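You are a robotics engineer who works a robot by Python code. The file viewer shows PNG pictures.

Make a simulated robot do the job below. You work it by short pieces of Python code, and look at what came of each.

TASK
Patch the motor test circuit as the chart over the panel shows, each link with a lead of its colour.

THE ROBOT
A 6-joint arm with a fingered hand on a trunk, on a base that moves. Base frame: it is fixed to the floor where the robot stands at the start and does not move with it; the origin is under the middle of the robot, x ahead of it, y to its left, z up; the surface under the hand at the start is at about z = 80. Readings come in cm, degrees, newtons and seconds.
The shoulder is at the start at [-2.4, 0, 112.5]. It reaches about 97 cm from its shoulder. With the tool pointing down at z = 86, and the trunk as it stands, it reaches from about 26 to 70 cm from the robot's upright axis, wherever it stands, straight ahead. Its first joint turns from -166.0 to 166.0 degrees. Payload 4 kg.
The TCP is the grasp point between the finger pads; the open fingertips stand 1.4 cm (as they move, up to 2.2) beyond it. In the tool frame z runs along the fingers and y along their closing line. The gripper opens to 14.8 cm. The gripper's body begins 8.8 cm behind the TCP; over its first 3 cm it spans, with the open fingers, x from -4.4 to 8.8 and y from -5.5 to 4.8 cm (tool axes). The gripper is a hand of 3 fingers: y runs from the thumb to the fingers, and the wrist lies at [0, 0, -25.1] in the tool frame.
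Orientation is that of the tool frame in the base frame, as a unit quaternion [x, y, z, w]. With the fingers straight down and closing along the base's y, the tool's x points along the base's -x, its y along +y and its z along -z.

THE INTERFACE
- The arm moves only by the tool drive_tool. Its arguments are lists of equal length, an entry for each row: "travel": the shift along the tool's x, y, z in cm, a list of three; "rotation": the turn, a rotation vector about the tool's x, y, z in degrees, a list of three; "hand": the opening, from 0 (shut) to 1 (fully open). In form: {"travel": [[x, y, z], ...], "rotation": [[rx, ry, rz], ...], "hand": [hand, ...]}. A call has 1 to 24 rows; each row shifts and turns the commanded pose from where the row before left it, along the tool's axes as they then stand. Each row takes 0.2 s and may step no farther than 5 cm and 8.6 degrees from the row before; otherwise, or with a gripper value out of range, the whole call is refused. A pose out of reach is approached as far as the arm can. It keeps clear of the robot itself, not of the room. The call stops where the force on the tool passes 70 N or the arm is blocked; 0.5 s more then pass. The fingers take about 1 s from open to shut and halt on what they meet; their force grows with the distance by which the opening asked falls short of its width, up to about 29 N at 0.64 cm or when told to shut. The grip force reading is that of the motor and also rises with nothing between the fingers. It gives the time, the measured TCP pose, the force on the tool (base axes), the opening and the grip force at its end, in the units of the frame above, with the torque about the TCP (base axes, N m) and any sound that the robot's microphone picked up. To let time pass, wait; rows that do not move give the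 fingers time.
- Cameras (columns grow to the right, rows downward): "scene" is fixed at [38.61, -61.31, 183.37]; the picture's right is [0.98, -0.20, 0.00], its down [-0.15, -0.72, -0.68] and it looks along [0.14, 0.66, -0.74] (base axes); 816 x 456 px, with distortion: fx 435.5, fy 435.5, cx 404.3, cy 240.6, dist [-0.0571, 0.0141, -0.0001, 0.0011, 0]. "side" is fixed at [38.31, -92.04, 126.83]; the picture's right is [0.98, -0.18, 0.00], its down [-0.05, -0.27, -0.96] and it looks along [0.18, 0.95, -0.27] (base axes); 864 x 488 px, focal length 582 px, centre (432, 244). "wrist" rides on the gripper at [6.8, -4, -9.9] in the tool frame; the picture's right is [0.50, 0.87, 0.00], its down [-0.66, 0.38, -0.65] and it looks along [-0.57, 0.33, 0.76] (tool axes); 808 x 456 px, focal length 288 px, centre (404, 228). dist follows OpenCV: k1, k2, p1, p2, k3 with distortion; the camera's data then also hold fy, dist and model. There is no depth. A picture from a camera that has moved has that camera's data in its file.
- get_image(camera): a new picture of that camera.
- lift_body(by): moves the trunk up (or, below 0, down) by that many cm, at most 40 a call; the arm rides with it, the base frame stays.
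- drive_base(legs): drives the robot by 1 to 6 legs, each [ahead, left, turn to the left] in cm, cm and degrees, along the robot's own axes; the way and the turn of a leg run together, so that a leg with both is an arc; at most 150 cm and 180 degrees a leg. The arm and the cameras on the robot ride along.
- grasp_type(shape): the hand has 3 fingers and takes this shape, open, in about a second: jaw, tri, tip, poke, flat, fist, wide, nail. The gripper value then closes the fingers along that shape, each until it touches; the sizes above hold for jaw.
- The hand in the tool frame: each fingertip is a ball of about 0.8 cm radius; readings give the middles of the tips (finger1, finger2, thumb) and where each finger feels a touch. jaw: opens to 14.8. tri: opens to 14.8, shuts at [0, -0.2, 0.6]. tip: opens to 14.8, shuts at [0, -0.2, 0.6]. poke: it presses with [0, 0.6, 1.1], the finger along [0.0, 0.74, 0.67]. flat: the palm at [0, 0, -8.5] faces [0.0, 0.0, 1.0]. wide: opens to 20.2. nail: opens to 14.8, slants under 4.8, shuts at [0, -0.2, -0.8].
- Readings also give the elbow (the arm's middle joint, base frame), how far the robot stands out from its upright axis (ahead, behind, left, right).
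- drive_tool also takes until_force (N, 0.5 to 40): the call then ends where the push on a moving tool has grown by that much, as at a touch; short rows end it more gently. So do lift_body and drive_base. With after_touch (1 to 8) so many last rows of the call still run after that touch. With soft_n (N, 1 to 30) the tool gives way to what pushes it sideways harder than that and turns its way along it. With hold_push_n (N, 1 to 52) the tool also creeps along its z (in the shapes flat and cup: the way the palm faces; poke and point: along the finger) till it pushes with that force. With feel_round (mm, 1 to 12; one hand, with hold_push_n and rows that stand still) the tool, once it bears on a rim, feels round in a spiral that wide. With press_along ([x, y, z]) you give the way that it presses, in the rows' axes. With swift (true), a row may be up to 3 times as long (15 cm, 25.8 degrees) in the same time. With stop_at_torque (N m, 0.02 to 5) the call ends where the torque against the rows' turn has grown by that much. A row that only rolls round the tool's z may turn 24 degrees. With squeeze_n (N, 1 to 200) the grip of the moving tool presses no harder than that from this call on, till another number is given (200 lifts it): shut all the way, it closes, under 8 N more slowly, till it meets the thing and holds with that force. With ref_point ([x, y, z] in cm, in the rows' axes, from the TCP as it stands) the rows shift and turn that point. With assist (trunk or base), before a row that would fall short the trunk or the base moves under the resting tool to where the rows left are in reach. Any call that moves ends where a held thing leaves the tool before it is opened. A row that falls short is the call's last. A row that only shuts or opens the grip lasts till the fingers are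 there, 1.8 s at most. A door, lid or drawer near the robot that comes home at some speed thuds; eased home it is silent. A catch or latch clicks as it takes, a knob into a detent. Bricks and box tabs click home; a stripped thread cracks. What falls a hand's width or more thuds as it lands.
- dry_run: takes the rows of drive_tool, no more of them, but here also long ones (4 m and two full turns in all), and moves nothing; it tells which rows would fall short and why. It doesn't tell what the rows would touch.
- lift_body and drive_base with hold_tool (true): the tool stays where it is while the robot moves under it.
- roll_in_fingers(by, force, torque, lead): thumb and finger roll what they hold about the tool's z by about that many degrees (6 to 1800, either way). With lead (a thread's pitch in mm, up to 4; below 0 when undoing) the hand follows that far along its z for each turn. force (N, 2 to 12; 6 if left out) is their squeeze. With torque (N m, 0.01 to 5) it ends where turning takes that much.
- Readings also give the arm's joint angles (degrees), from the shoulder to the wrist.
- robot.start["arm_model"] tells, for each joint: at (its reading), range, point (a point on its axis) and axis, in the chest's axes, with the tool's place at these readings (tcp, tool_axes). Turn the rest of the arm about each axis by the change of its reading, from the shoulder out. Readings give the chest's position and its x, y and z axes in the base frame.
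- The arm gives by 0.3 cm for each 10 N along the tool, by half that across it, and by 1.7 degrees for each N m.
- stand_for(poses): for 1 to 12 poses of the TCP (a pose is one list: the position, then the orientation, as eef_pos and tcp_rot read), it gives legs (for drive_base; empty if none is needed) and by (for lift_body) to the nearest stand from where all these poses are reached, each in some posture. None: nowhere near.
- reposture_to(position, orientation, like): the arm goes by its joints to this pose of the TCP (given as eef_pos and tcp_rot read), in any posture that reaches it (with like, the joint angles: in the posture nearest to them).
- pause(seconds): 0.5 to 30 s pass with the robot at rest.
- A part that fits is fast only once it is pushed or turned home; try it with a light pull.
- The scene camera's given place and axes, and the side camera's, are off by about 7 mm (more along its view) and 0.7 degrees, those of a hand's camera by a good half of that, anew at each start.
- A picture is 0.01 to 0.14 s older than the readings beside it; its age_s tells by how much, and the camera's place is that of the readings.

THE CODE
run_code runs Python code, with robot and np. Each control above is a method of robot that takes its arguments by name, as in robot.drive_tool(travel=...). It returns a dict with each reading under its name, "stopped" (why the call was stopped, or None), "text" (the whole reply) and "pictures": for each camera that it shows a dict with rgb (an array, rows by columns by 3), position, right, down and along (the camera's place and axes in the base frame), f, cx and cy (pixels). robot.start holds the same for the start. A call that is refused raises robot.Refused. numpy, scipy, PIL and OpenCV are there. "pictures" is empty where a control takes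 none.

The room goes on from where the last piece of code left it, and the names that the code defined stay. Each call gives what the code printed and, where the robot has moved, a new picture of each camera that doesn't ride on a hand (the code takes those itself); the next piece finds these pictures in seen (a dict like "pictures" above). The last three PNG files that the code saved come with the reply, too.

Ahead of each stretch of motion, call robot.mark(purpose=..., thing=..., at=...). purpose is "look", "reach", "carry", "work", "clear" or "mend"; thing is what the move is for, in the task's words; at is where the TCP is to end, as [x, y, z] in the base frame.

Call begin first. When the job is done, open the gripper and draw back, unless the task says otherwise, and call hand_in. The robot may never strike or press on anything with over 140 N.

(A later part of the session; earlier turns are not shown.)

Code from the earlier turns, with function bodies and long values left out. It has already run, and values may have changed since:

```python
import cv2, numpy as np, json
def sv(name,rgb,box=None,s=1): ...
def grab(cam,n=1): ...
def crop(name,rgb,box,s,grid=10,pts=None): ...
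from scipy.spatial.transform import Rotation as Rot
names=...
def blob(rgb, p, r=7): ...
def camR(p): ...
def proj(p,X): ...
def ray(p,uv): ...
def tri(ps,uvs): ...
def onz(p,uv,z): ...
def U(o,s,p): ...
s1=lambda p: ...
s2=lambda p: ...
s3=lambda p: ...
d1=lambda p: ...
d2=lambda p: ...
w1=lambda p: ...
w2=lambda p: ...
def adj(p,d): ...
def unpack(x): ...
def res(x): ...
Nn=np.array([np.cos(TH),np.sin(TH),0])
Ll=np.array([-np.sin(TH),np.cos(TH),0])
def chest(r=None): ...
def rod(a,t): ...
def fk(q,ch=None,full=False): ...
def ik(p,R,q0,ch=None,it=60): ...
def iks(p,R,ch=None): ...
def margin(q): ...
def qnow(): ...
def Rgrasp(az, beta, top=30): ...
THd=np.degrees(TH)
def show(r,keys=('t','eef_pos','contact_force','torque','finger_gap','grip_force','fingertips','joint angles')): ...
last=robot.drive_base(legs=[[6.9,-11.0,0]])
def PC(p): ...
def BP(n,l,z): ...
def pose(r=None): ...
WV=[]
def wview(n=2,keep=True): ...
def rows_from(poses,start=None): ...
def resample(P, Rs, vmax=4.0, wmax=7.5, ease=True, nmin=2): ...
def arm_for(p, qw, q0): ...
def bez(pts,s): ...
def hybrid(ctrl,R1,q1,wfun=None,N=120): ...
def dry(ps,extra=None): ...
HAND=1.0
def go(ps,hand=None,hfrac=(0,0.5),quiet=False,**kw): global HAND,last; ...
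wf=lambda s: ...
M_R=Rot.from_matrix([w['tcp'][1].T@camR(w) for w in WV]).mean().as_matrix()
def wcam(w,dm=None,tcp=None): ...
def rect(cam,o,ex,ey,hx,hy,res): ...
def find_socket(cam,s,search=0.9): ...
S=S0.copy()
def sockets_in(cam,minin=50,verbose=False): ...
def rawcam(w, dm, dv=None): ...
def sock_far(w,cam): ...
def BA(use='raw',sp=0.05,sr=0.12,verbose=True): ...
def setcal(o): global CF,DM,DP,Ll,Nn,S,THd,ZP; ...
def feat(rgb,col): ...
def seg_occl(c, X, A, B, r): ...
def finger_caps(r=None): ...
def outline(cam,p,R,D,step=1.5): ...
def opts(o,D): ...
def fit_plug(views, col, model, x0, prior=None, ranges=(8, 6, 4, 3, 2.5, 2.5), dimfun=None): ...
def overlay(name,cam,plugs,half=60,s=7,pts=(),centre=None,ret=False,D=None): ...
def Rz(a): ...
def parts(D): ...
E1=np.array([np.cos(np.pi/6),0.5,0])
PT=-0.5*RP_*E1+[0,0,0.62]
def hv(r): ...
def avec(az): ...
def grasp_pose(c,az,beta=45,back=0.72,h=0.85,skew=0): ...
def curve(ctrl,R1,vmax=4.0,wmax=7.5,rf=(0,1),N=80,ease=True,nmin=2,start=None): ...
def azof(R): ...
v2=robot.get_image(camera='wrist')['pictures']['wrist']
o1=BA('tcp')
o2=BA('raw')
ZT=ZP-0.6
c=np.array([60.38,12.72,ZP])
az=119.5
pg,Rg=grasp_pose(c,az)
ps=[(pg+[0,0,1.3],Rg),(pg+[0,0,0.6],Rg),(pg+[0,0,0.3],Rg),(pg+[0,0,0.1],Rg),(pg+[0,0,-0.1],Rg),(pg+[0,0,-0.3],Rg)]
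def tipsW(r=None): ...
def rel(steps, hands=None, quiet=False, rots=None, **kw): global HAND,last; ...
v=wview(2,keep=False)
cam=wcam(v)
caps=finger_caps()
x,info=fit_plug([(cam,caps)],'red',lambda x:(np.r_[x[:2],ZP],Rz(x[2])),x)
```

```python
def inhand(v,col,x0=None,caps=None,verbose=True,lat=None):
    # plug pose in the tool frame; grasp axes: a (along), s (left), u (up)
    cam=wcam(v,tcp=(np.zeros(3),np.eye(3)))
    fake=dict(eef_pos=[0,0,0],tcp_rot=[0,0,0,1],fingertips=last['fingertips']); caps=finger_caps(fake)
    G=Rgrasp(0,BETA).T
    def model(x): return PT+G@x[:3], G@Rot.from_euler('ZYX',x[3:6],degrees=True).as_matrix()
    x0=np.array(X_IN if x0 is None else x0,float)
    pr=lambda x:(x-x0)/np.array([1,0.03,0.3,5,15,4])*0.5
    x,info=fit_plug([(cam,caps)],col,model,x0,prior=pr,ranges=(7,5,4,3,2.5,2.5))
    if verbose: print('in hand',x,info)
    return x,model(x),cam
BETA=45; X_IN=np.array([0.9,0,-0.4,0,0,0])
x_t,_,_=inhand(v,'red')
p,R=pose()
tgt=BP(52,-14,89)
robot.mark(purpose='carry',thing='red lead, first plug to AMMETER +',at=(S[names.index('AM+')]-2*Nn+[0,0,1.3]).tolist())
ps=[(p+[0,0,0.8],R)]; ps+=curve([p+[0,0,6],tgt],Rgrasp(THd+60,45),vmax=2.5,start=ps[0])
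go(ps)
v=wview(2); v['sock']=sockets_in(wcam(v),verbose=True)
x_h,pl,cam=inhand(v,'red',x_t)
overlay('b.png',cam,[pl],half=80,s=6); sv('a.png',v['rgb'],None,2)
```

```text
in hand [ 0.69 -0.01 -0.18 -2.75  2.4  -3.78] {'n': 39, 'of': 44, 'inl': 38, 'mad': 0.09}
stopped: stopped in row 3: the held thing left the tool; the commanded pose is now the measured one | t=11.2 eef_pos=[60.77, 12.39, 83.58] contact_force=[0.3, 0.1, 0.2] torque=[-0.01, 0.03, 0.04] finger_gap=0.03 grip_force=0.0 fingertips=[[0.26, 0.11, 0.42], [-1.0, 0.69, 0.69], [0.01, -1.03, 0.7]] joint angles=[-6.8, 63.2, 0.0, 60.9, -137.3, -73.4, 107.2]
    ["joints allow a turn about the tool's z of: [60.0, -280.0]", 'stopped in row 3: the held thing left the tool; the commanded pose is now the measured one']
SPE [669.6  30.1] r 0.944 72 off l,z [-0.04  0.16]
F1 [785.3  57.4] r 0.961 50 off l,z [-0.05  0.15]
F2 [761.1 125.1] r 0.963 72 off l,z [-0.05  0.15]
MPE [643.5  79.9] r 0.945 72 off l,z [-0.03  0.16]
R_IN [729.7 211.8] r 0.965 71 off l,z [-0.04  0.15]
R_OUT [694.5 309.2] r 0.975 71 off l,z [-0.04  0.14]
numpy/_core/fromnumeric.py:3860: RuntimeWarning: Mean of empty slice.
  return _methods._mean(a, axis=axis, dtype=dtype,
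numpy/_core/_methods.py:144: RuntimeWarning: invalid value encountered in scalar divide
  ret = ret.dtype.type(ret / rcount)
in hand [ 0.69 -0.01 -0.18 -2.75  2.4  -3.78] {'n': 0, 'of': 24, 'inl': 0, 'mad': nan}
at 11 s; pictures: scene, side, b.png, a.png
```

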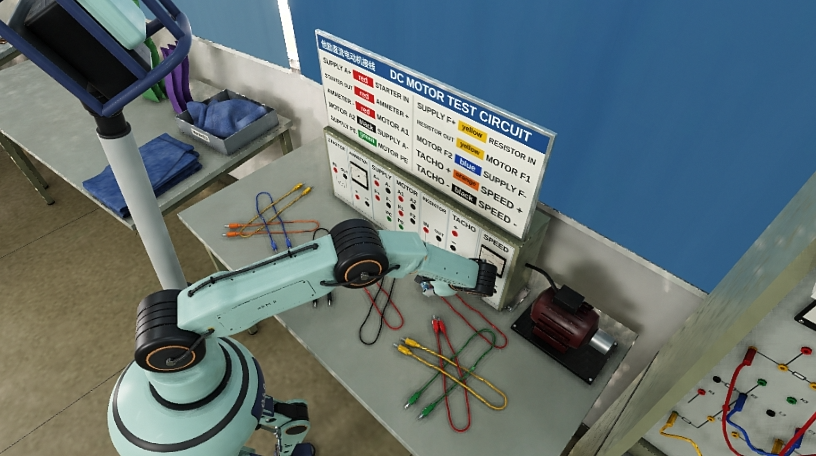

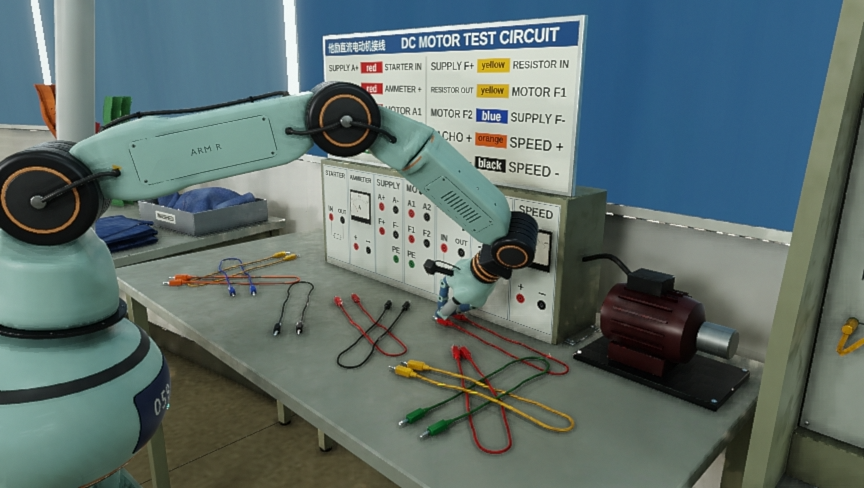

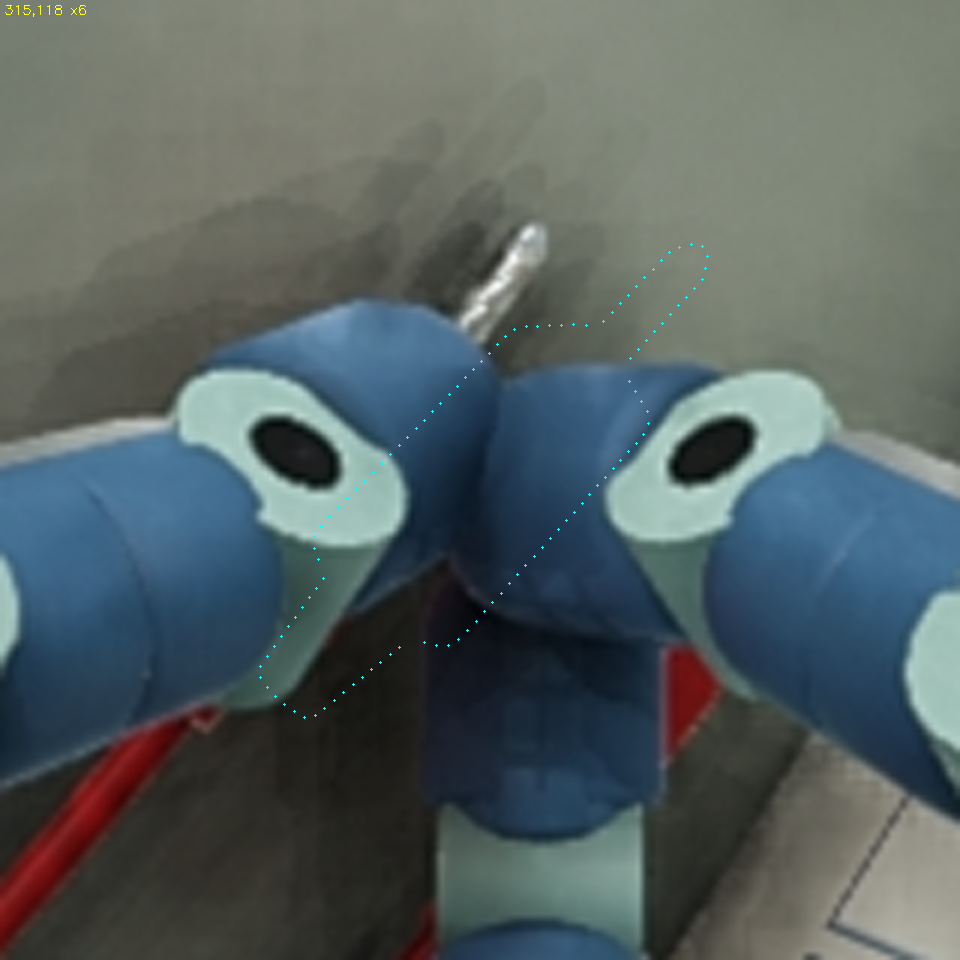

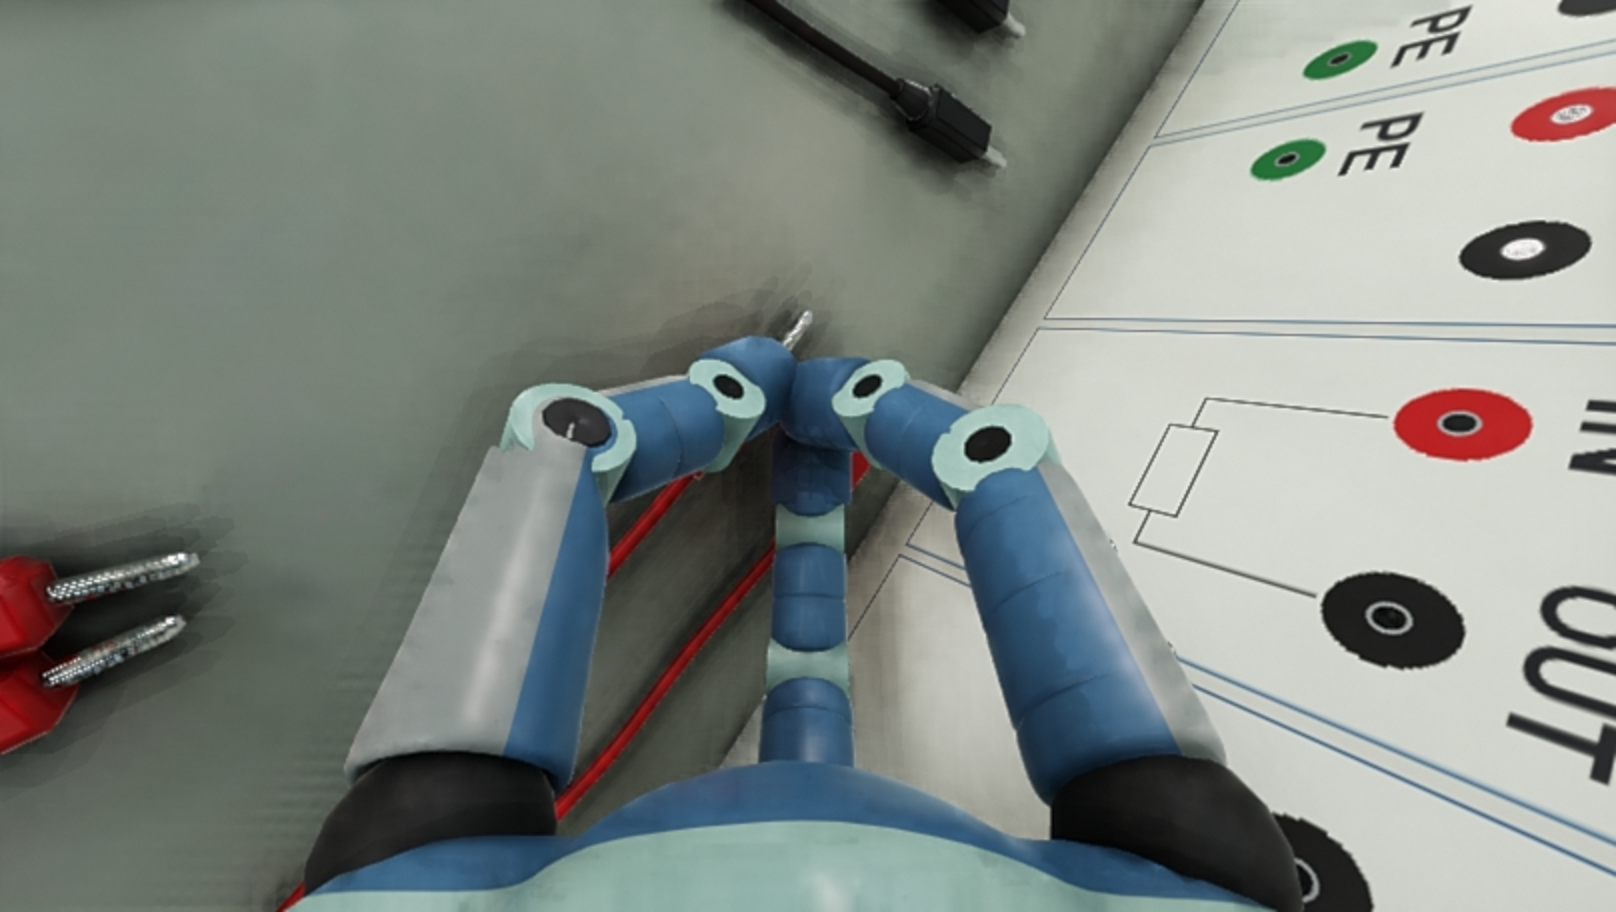

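```python
BETA=33
c=np.array([60.45,12.95,ZP]); az=119
def grasp_pose(c,az,beta=None,back=0.45,h=1.0,skew=0):
    R=Rgrasp(az+skew,beta or BETA); pw=np.r_[(c-back*avec(az))[:2],ZT+h]
    return pw-R@PT,R
ZT=79.93; RP_=1.53; PT=-0.5*RP_*E1+[0,0,0.63]
pg,Rg=grasp_pose(c,az)
print([np.round(q) for q in iks(pg,Rg) if margin(q)>0])
robot.mark(purpose='mend',thing='red lead, first plug',at=pg.tolist())
go(curve([pg+[0,0,1.7]],Rg,nmin=3),hv(2.1),(0,0.2))
v=wview(1); cam=wcam(v); caps=finger_caps()
x,info=fit_plug([(cam,caps)],'red',lambda x:(np.r_[x[:2],ZP],Rz(x[2])),np.r_[c[:2],az],ranges=(12,8,6,4,3,2.5)); print(x,info)
overlay('b.png',cam,[(np.r_[x[:2],ZP],Rz(x[2]))],half=80,s=6,pts=tipsW())
```

```text
[array([  -4.,   73.,   49., -131.,  -85.,  105.]), array([ -4.,  73.,  49.,  49.,  85., -75.])]
stopped: None | t=12.3 eef_pos=[60.58, 12.43, 83.56] contact_force=[-1.2, -0.1, -0.3] torque=[-0.01, 0.04, -0.01] finger_gap=2.72 grip_force=0.0 fingertips=[[1.91, 1.14, 0.57], [-1.84, 1.19, 0.57], [-0.05, -2.02, 0.49]] joint angles=[-4.4, 71.0, 0.0, 50.9, -130.6, -85.3, 104.8]
    ["joints allow a turn about the tool's z of: [60.0, -270.0]"]
[ 60.56  12.58 125.25] {'n': 59, 'of': 63, 'inl': 59, 'mad': 0.11}
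at 12 s; pictures: scene, side, b.png
```

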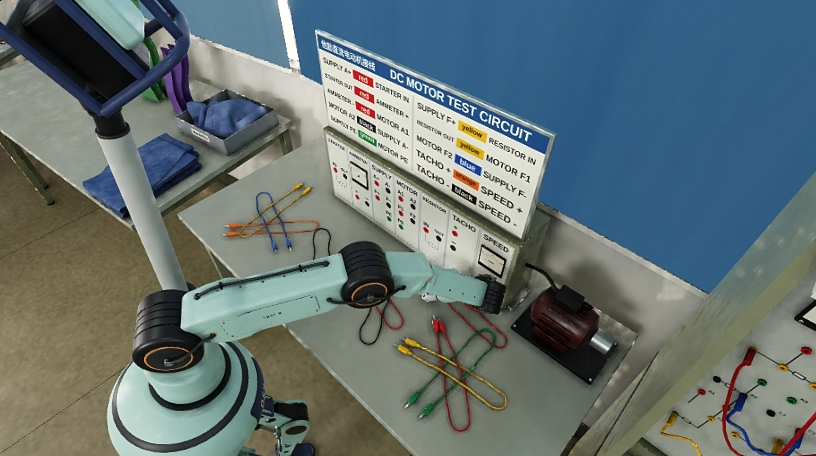

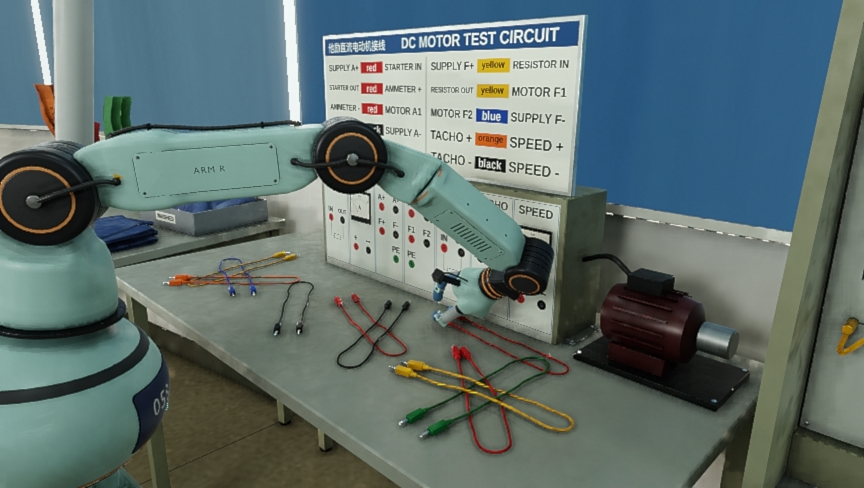

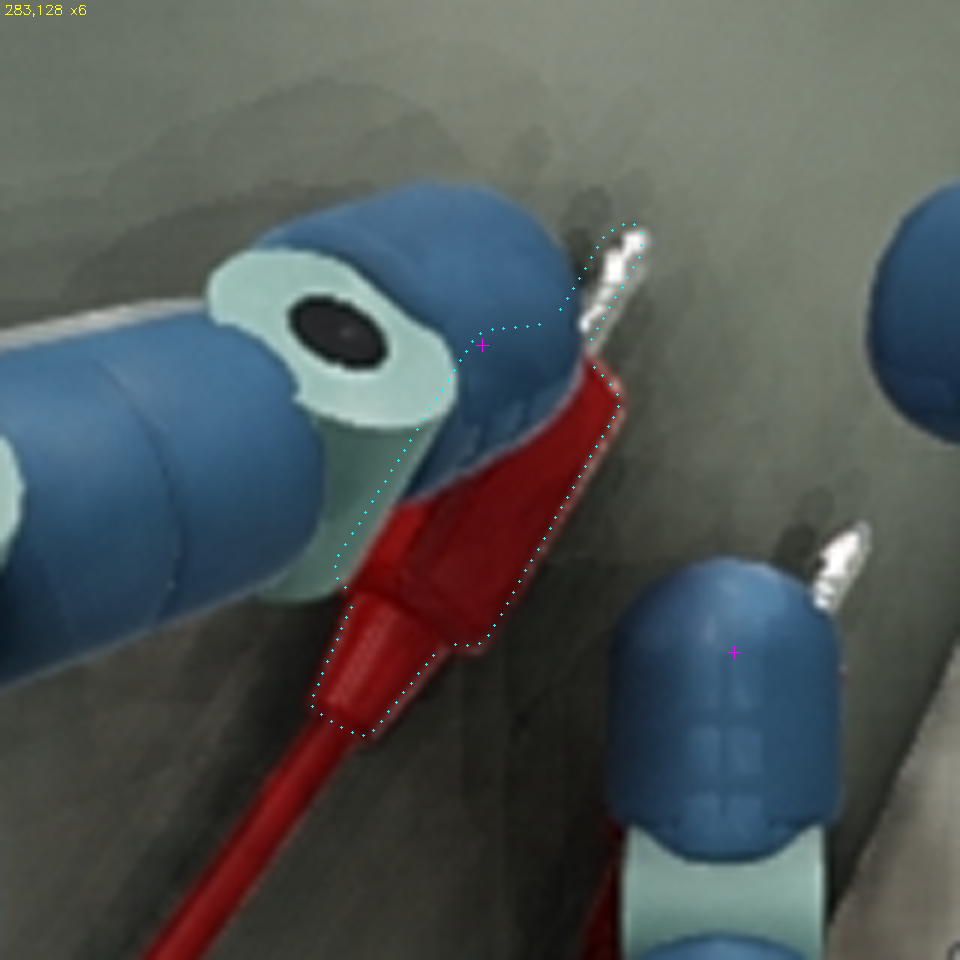

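```python
c=np.r_[x[:2],ZP]; az=x[2]
pg,Rg=grasp_pose(c,az,skew=-1.5)
go([(pg+[0,0,z],Rg) for z in (1.0,0.55,0.3,0.1,-0.1,-0.3)],until_force=2.0)
print(tipsW())
if last['stopped']:
    rel([[0,0,-0.28],[0,0,0],[0,0,0],[0,0,0]],[0.95/14.8]*4,squeeze_n=18)
    print(tipsW())
    v=wview(1,keep=False); x_t,pl,cam=inhand(v,'red',[0.45,0,-0.35,0,0,0])
    overlay('b.png',cam,[pl],half=80,s=6)
```

```text
stopped: stopped in row 3: the force on the tool changed by as much as was asked; the commanded pose now lies on the row's line, as far along as the tool got | t=13.6 eef_pos=[60.98, 12.28, 82.71] contact_force=[0.3, 0.2, 0.9] torque=[0.02, 0.0, -0.01] finger_gap=2.71 grip_force=0.1 fingertips=[[1.91, 1.14, 0.57], [-1.82, 0.98, 0.6], [-0.05, -2.02, 0.49]] joint angles=[-4.7, 77.2, 0.0, 38.6, -133.3, -92.2, 107.2]
    ['touch: [-, [-3.23, 2.02, 0.09], -]', "joints allow a turn about the tool's z of: [60.0, -280.0]", "stopped in row 3: the force on the tool changed by as much as was asked; the commanded pose now lies on the row's line, as far along as the tool got"]
[[60.07 13.7  84.27]
 [62.49 13.19 81.47]
 [59.63 11.19 81.56]]
stopped: None | t=14.9 eef_pos=[61.01, 12.08, 82.51] contact_force=[0.0, 0.1, 2.5] torque=[-0.01, -0.02, 0.01] finger_gap=1.22 grip_force=7.6 fingertips=[[0.45, 0.23, 0.18], [-0.64, 0.6, 0.5], [0.03, -1.14, 0.38]] joint angles=[-4.7, 77.3, 0.0, 38.8, -133.3, -92.0, 107.0]
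    ['mean force: [-0.25, 0.04, 0.65]', 'touch: [-, -, [-0.26, -0.93, 0.77]]', "joints allow a turn about the tool's z of: [60.0, -280.0]"]
[[60.75 12.42 82.84]
 [61.55 12.78 82.02]
 [60.16 11.54 81.85]]
in hand [ 0.38  0.   -0.94  3.17  5.91 -2.49] {'n': 19, 'of': 22, 'inl': 19, 'mad': 0.09}
at 15 s; pictures: scene, side, b.png
```

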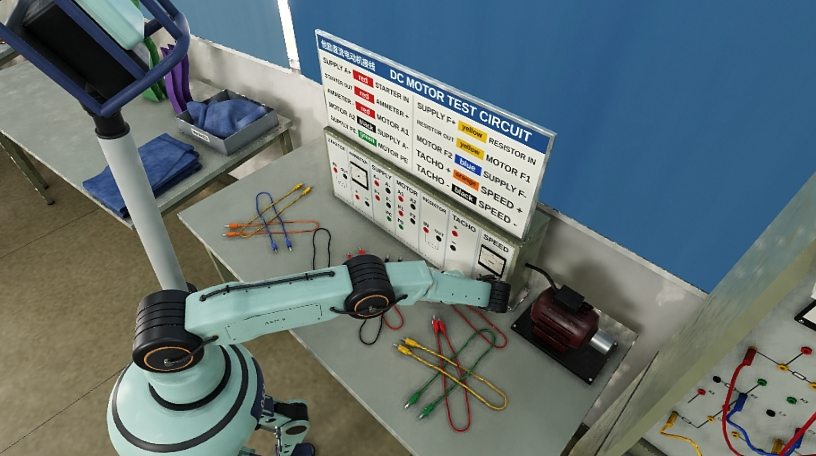

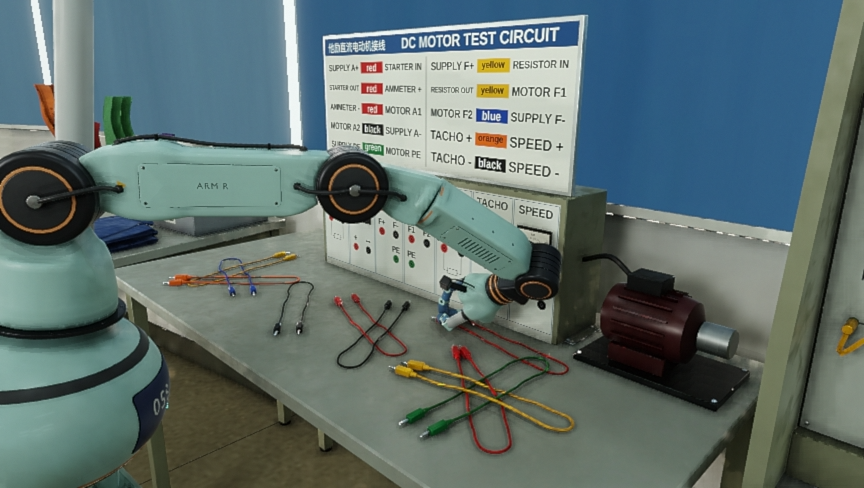

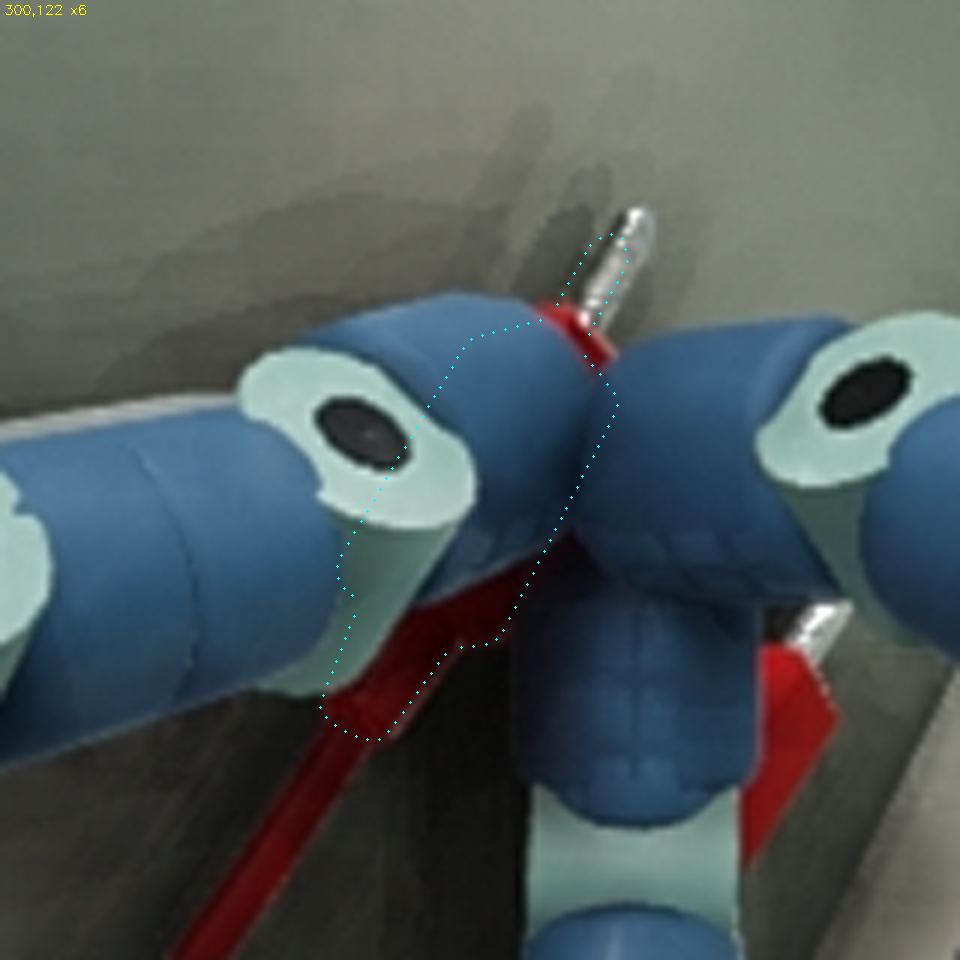

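```python
v_b=grab('wrist',1)
crop('a.png',v_b['rgb'],(200,130,610,330),4)
crop('b.png',seen['side']['rgb'],(415,255,560,345),10)
print(last['text'])
```

```text
t: 14.9
eef_pos: [61.01, 12.08, 82.51]
tcp_rot: [0.201, 0.855, 0.326, -0.349]
contact_force: [0.0, 0.1, 2.5]
mean force: [-0.25, 0.04, 0.65]
torque: [-0.01, -0.02, 0.01]
finger_gap: 1.22
grip_force: 7.6
shape: jaw
fingertips: [[0.45, 0.23, 0.18], [-0.64, 0.6, 0.5], [0.03, -1.14, 0.38]]
touch: [-, -, [-0.26, -0.93, 0.77]]
joint angles: [-4.7, 77.3, 0.0, 38.8, -133.3, -92.0, 107.0]
elbow: [41.77, -8.03, 112.0]
joints allow a turn about the tool's z of: [60.0, -280.0]
trunk travel left (down, up): [-27.5, 4.2]
robot x, y, heading: [6.66, -11.38, -0.0]
stands out: [72.1, 27.8, 34.5, 26.0]
chest position: [1.4, -11.21, 113.0]
chest axes: [[0.9912, 0.0, -0.1321], [0.0, 1.0, 0.0001], [0.1321, -0.0001, 0.9912]]
at 15 s; pictures: a.png, b.png
```

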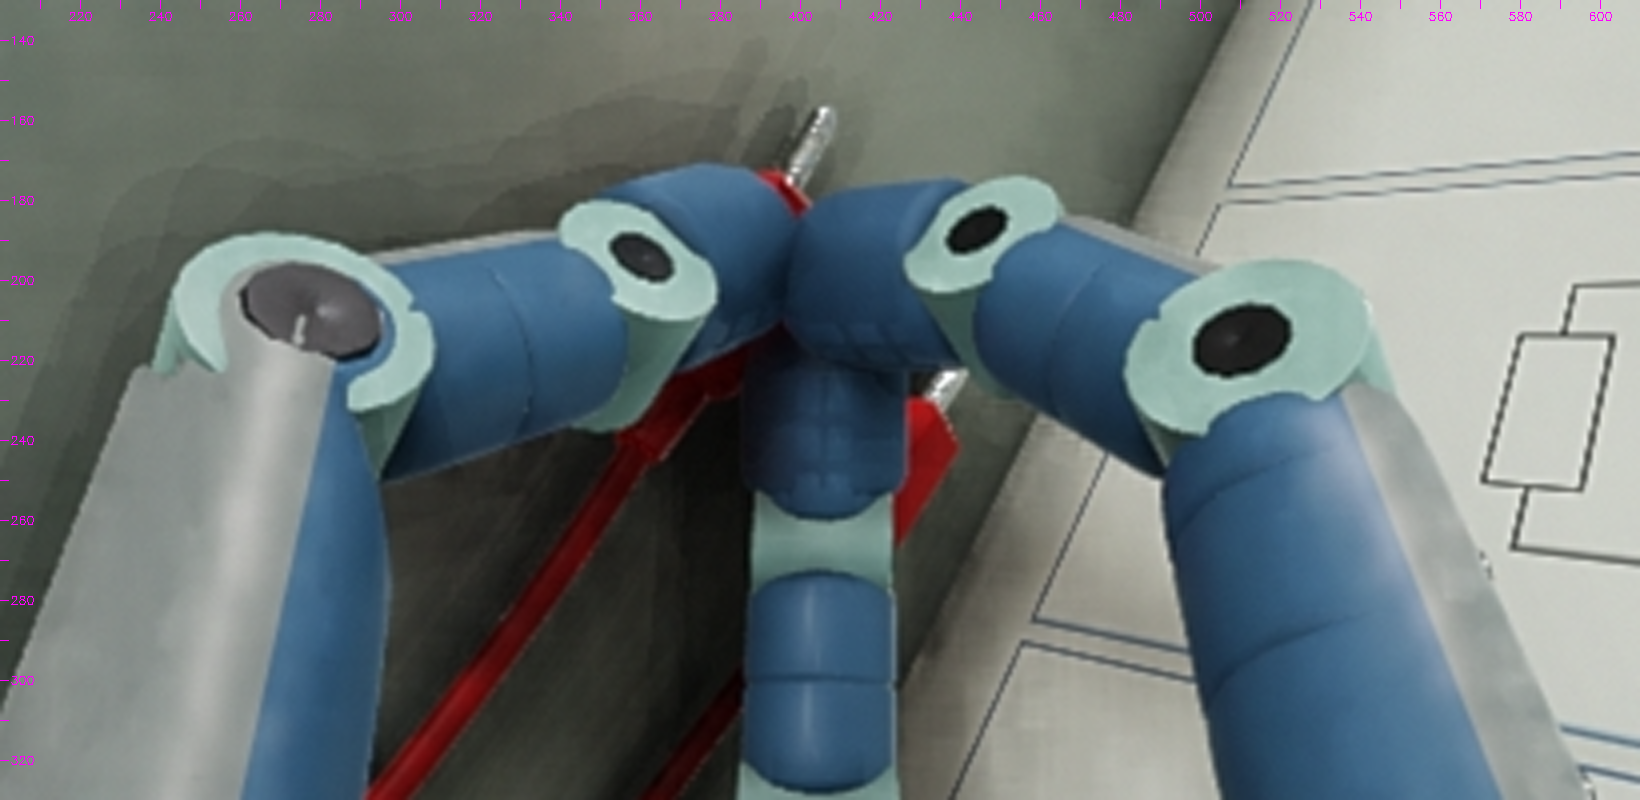

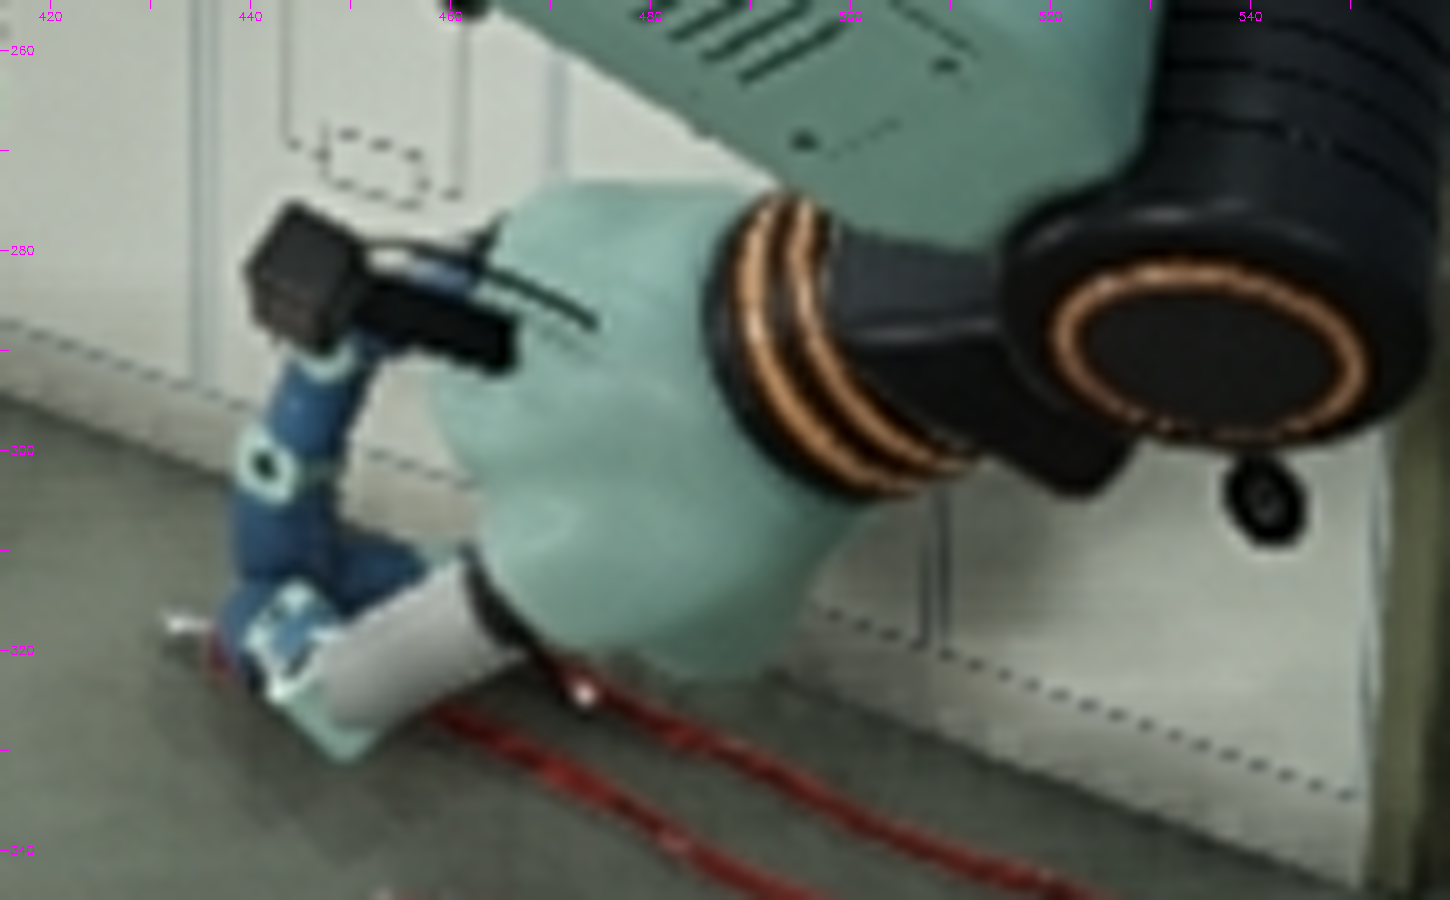

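```python
robot.mark(purpose='mend',thing='red lead, first plug',at=pg.tolist())
rel([np.array([0,0,0.35])-0.25*Nn,[0,0,0]],[hv(2.0)]*2)
v=wview(1); cam=wcam(v); caps=finger_caps()
x,info=fit_plug([(cam,caps)],'red',lambda x:(np.r_[x[:2],ZP],Rz(x[2])),np.r_[c[:2],az],ranges=(12,8,6,4,3,2.5)); print(x,info)
xb,info=fit_plug([(cam,caps)],'red',lambda x:(np.r_[x[:2],ZP],Rz(x[2])),np.r_[64.1,14.8,119],prior=lambda x:(x[2]-119)/3); print(xb,info)
print([PC(t) for t in tipsW()],PC(np.r_[x[:2],0]),PC(np.r_[xb[:2],0]))
overlay('b.png',cam,[(np.r_[x[:2],ZP],Rz(x[2])),(np.r_[xb[:2],ZP],Rz(xb[2]))],half=90,s=6,pts=tipsW(),centre=(400,210))
```

```text
stopped: None | t=15.7 eef_pos=[60.71, 11.97, 82.69] contact_force=[0.7, -0.8, 1.4] torque=[0.0, 0.02, -0.02] finger_gap=2.39 grip_force=0.0 fingertips=[[1.7, 0.96, 0.57], [-1.66, 1.01, 0.57], [0.03, -1.98, 0.51]] joint angles=[-4.6, 76.3, 0.0, 40.6, -133.3, -91.5, 106.4]
    ["joints allow a turn about the tool's z of: [60.0, -270.0]"]
[ 60.39  12.52 128.02] {'n': 71, 'of': 75, 'inl': 69, 'mad': 0.27}
[ 64.03  14.8  119.19] {'n': 23, 'of': 23, 'inl': 23, 'mad': 0.09}
[array([ 56.84, -22.93,  84.02]), array([ 58.54, -24.52,  81.59]), array([ 55.1 , -24.54,  81.61])] [ 56.88 -23.84   0.  ] [ 61.17 -24.01   0.  ]
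at 16 s; pictures: scene, side, b.png
```

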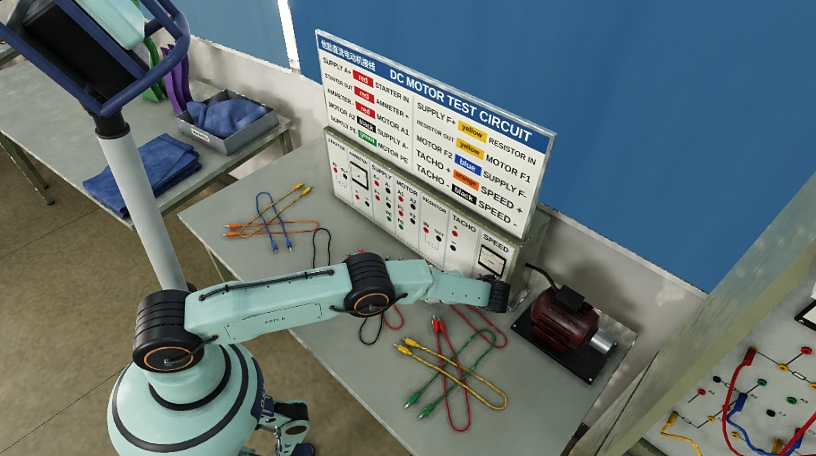

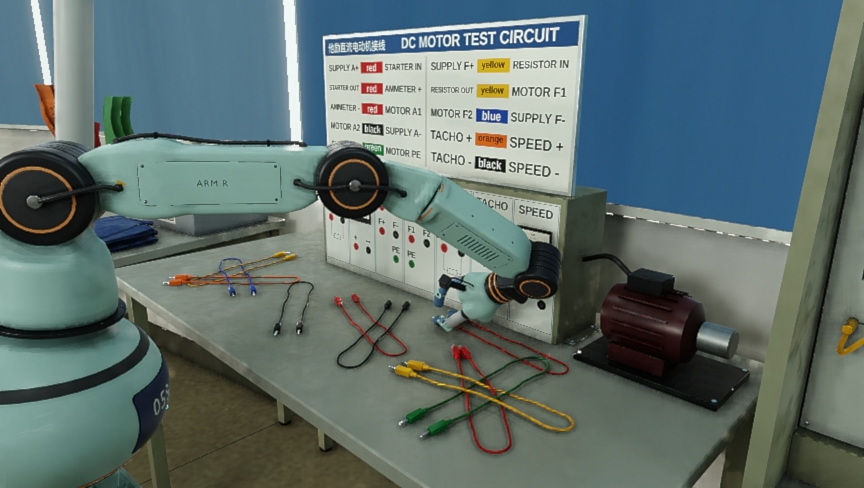

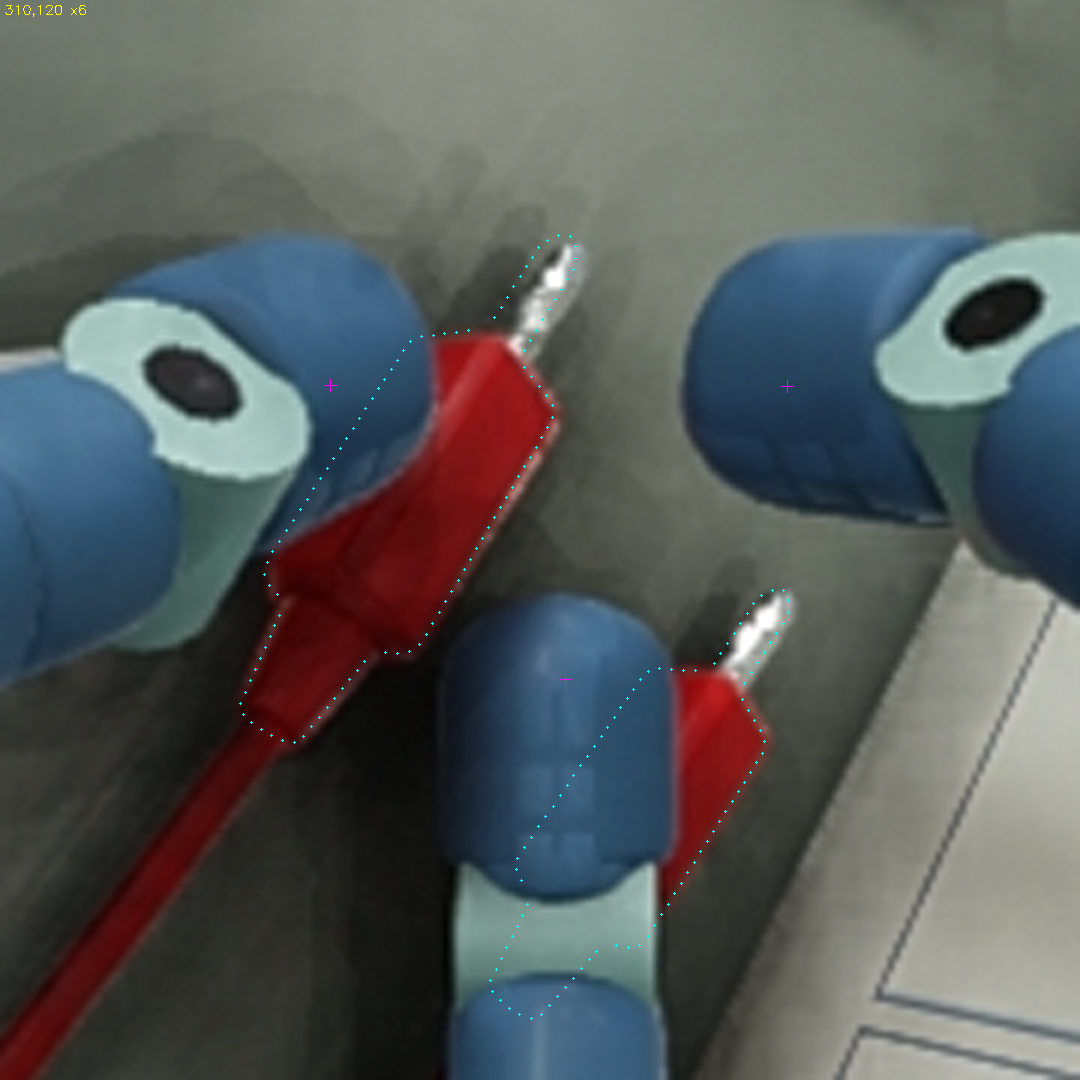

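```python
rel([np.array([0,0,-0.25])+0.2*Ll-0.05*Nn,[0,0,-0.2],[0,0,-0.2],[0,0,-0.2],[0,0,-0.15]],until_force=3.0)
print([PC(t) for t in tipsW()])
if tipsW()[1:,2].mean()<81.15:
    rel([[0,0,-0.2],[0,0,0],[0,0,0],[0,0,0],[0,0,0]],[1.0/14.8]*5,squeeze_n=18)
    print([PC(t) for t in tipsW()])
    v=wview(1,keep=False); x_t,pl,cam=inhand(v,'red',[0.45,0,-0.35,2,0,0])
    overlay('b.png',cam,[pl],half=80,s=6)
```

```text
stopped: stopped in row 5: the force on the tool changed by as much as was asked; the commanded pose now lies on the row's line, as far along as the tool got | t=17.4 eef_pos=[60.52, 12.17, 82.09] contact_force=[-0.2, 0.8, 0.5] torque=[-0.03, 0.02, 0.03] finger_gap=2.54 grip_force=0.1 fingertips=[[1.7, 0.96, 0.57], [-1.66, 1.01, 0.57], [-0.04, -1.95, 0.5]] joint angles=[-4.7, 76.8, 0.0, 40.7, -133.3, -91.0, 106.0]
    ['touch: [-, -, [-0.46, -2.17, 1.47]]', "joints allow a turn about the tool's z of: [60.0, -270.0]", "stopped in row 5: the force on the tool changed by as much as was asked; the commanded pose now lies on the row's line, as far along as the tool got"]
[array([ 56.8 , -22.66,  83.42]), array([ 58.49, -24.25,  80.99]), array([ 55.12, -24.3 ,  80.98])]
stopped: None | t=18.8 eef_pos=[60.6, 12.22, 81.85] contact_force=[0.0, 0.3, -0.9] torque=[-0.01, -0.01, -0.02] finger_gap=1.42 grip_force=12.7 fingertips=[[0.31, 0.19, 0.17], [-0.84, 0.79, 0.54], [0.03, -1.24, 0.56]] joint angles=[-4.7, 77.1, 0.0, 40.5, -133.3, -91.0, 106.0]
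    ['mean force: [-0.18, 0.03, 0.43]', 'touch: [[-0.25, 0.42, 0.79], [-0.68, 0.36, 0.45], [-0.18, -0.78, 0.55]]', "joints allow a turn about the tool's z of: [60.0, -270.0]"]
[array([ 56.9 , -23.86,  82.06]), array([ 57.99, -23.94,  81.27]), array([ 55.8 , -24.04,  81.05])]
in hand [ 0.5  -0.17 -0.24  4.73  2.6  -2.91] {'n': 36, 'of': 42, 'inl': 34, 'mad': 0.16}
at 19 s; pictures: scene, side, b.png
```

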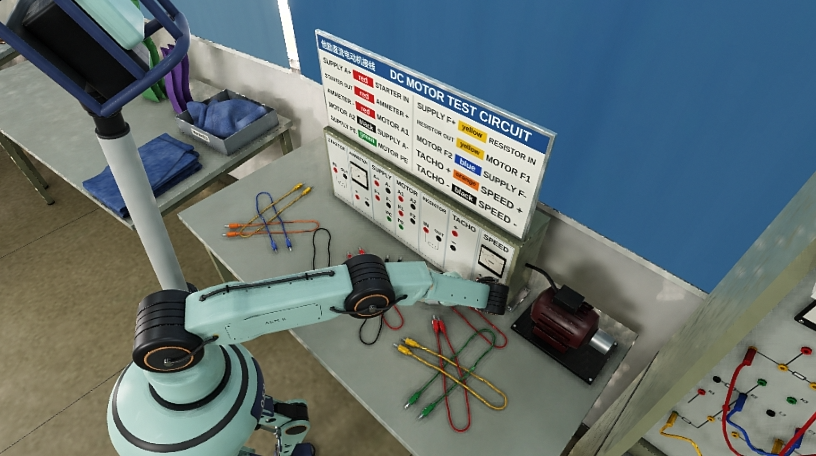

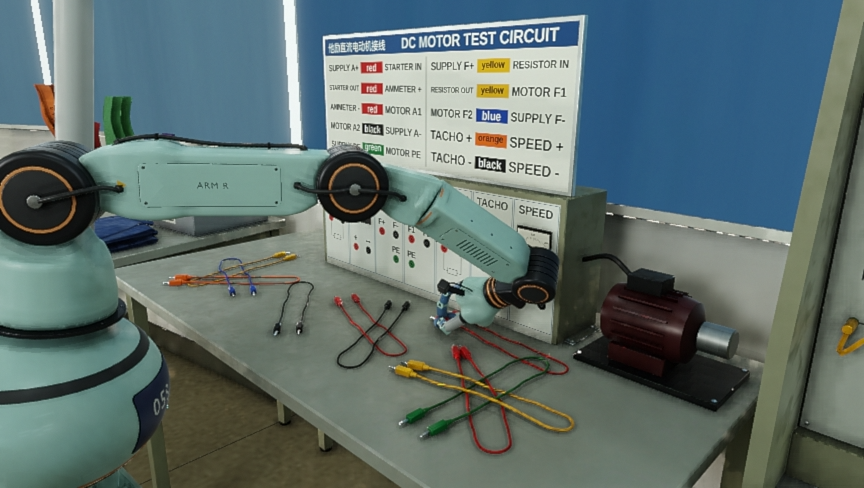

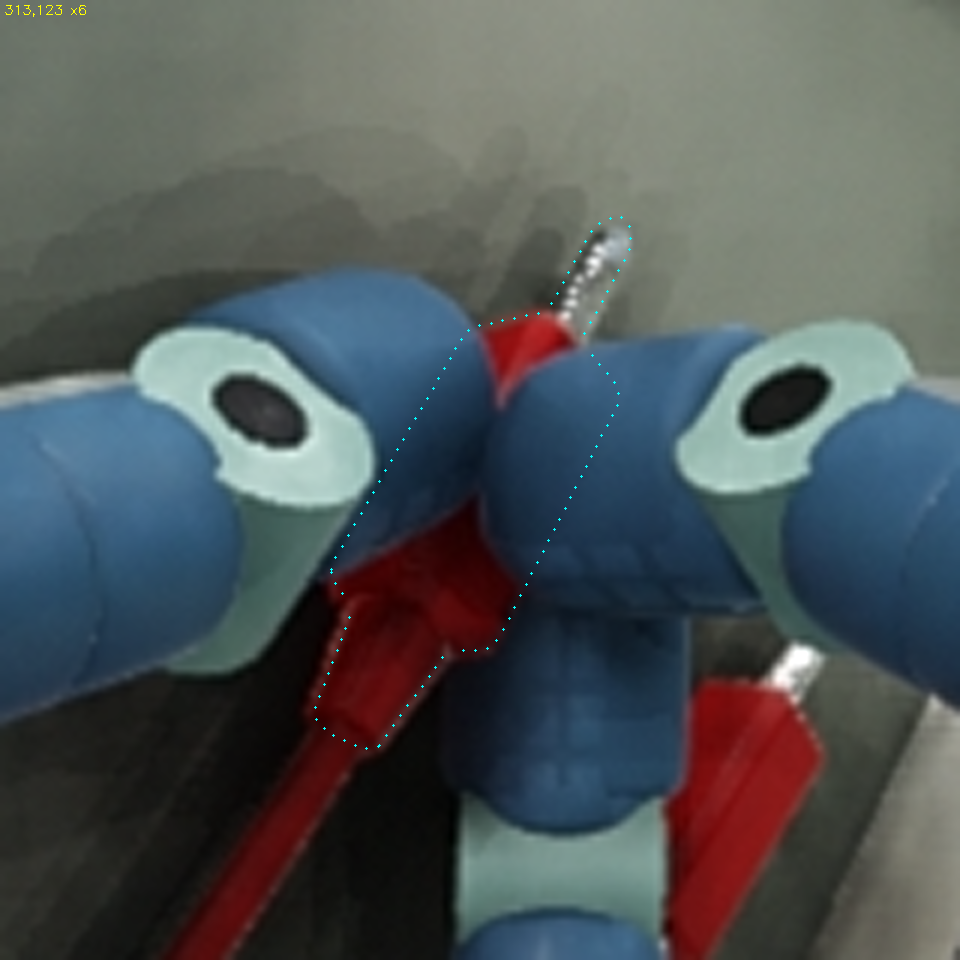

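```python
def fr(r=None):
    t=np.array((r or last)['fingertips']); return np.round(np.linalg.norm(t[:,:2],axis=1),2),t[:,2]
rel([[0,0,0],[0,0,0]],squeeze_n=6)
print(fr(),[PC(t) for t in tipsW()])
v=wview(1,keep=False); x_t,pl,cam=inhand(v,'red',[0.45,0,-0.35,2,0,0])
overlay('b.png',cam,[pl],half=80,s=6)
```

```text
stopped: None | t=19.7 eef_pos=[60.6, 12.22, 81.85] contact_force=[0.1, 0.7, -0.1] torque=[-0.02, -0.02, -0.01] finger_gap=1.38 grip_force=2.9 fingertips=[[0.81, 0.53, 0.35], [-1.15, 0.66, 0.58], [0.0, -1.52, 0.45]] joint angles=[-4.7, 77.1, 0.0, 40.5, -133.3, -91.0, 106.0]
    ['mean force: [-0.03, -0.25, -0.02]', 'touch: [-, [-0.92, 0.15, 0.63], [-0.3, -0.84, 0.49]]', "joints allow a turn about the tool's z of: [60.0, -270.0]"]
(array([0.97, 1.33, 1.52]), array([0.35, 0.58, 0.45])) [array([ 56.95, -23.38,  82.47]), array([ 58.03, -24.09,  80.97]), array([ 55.57, -24.22,  80.97])]
in hand [ 0.41 -0.01 -0.35 -0.59  4.8  -0.15] {'n': 28, 'of': 33, 'inl': 28, 'mad': 0.17}
at 20 s; pictures: scene, side, b.png
```

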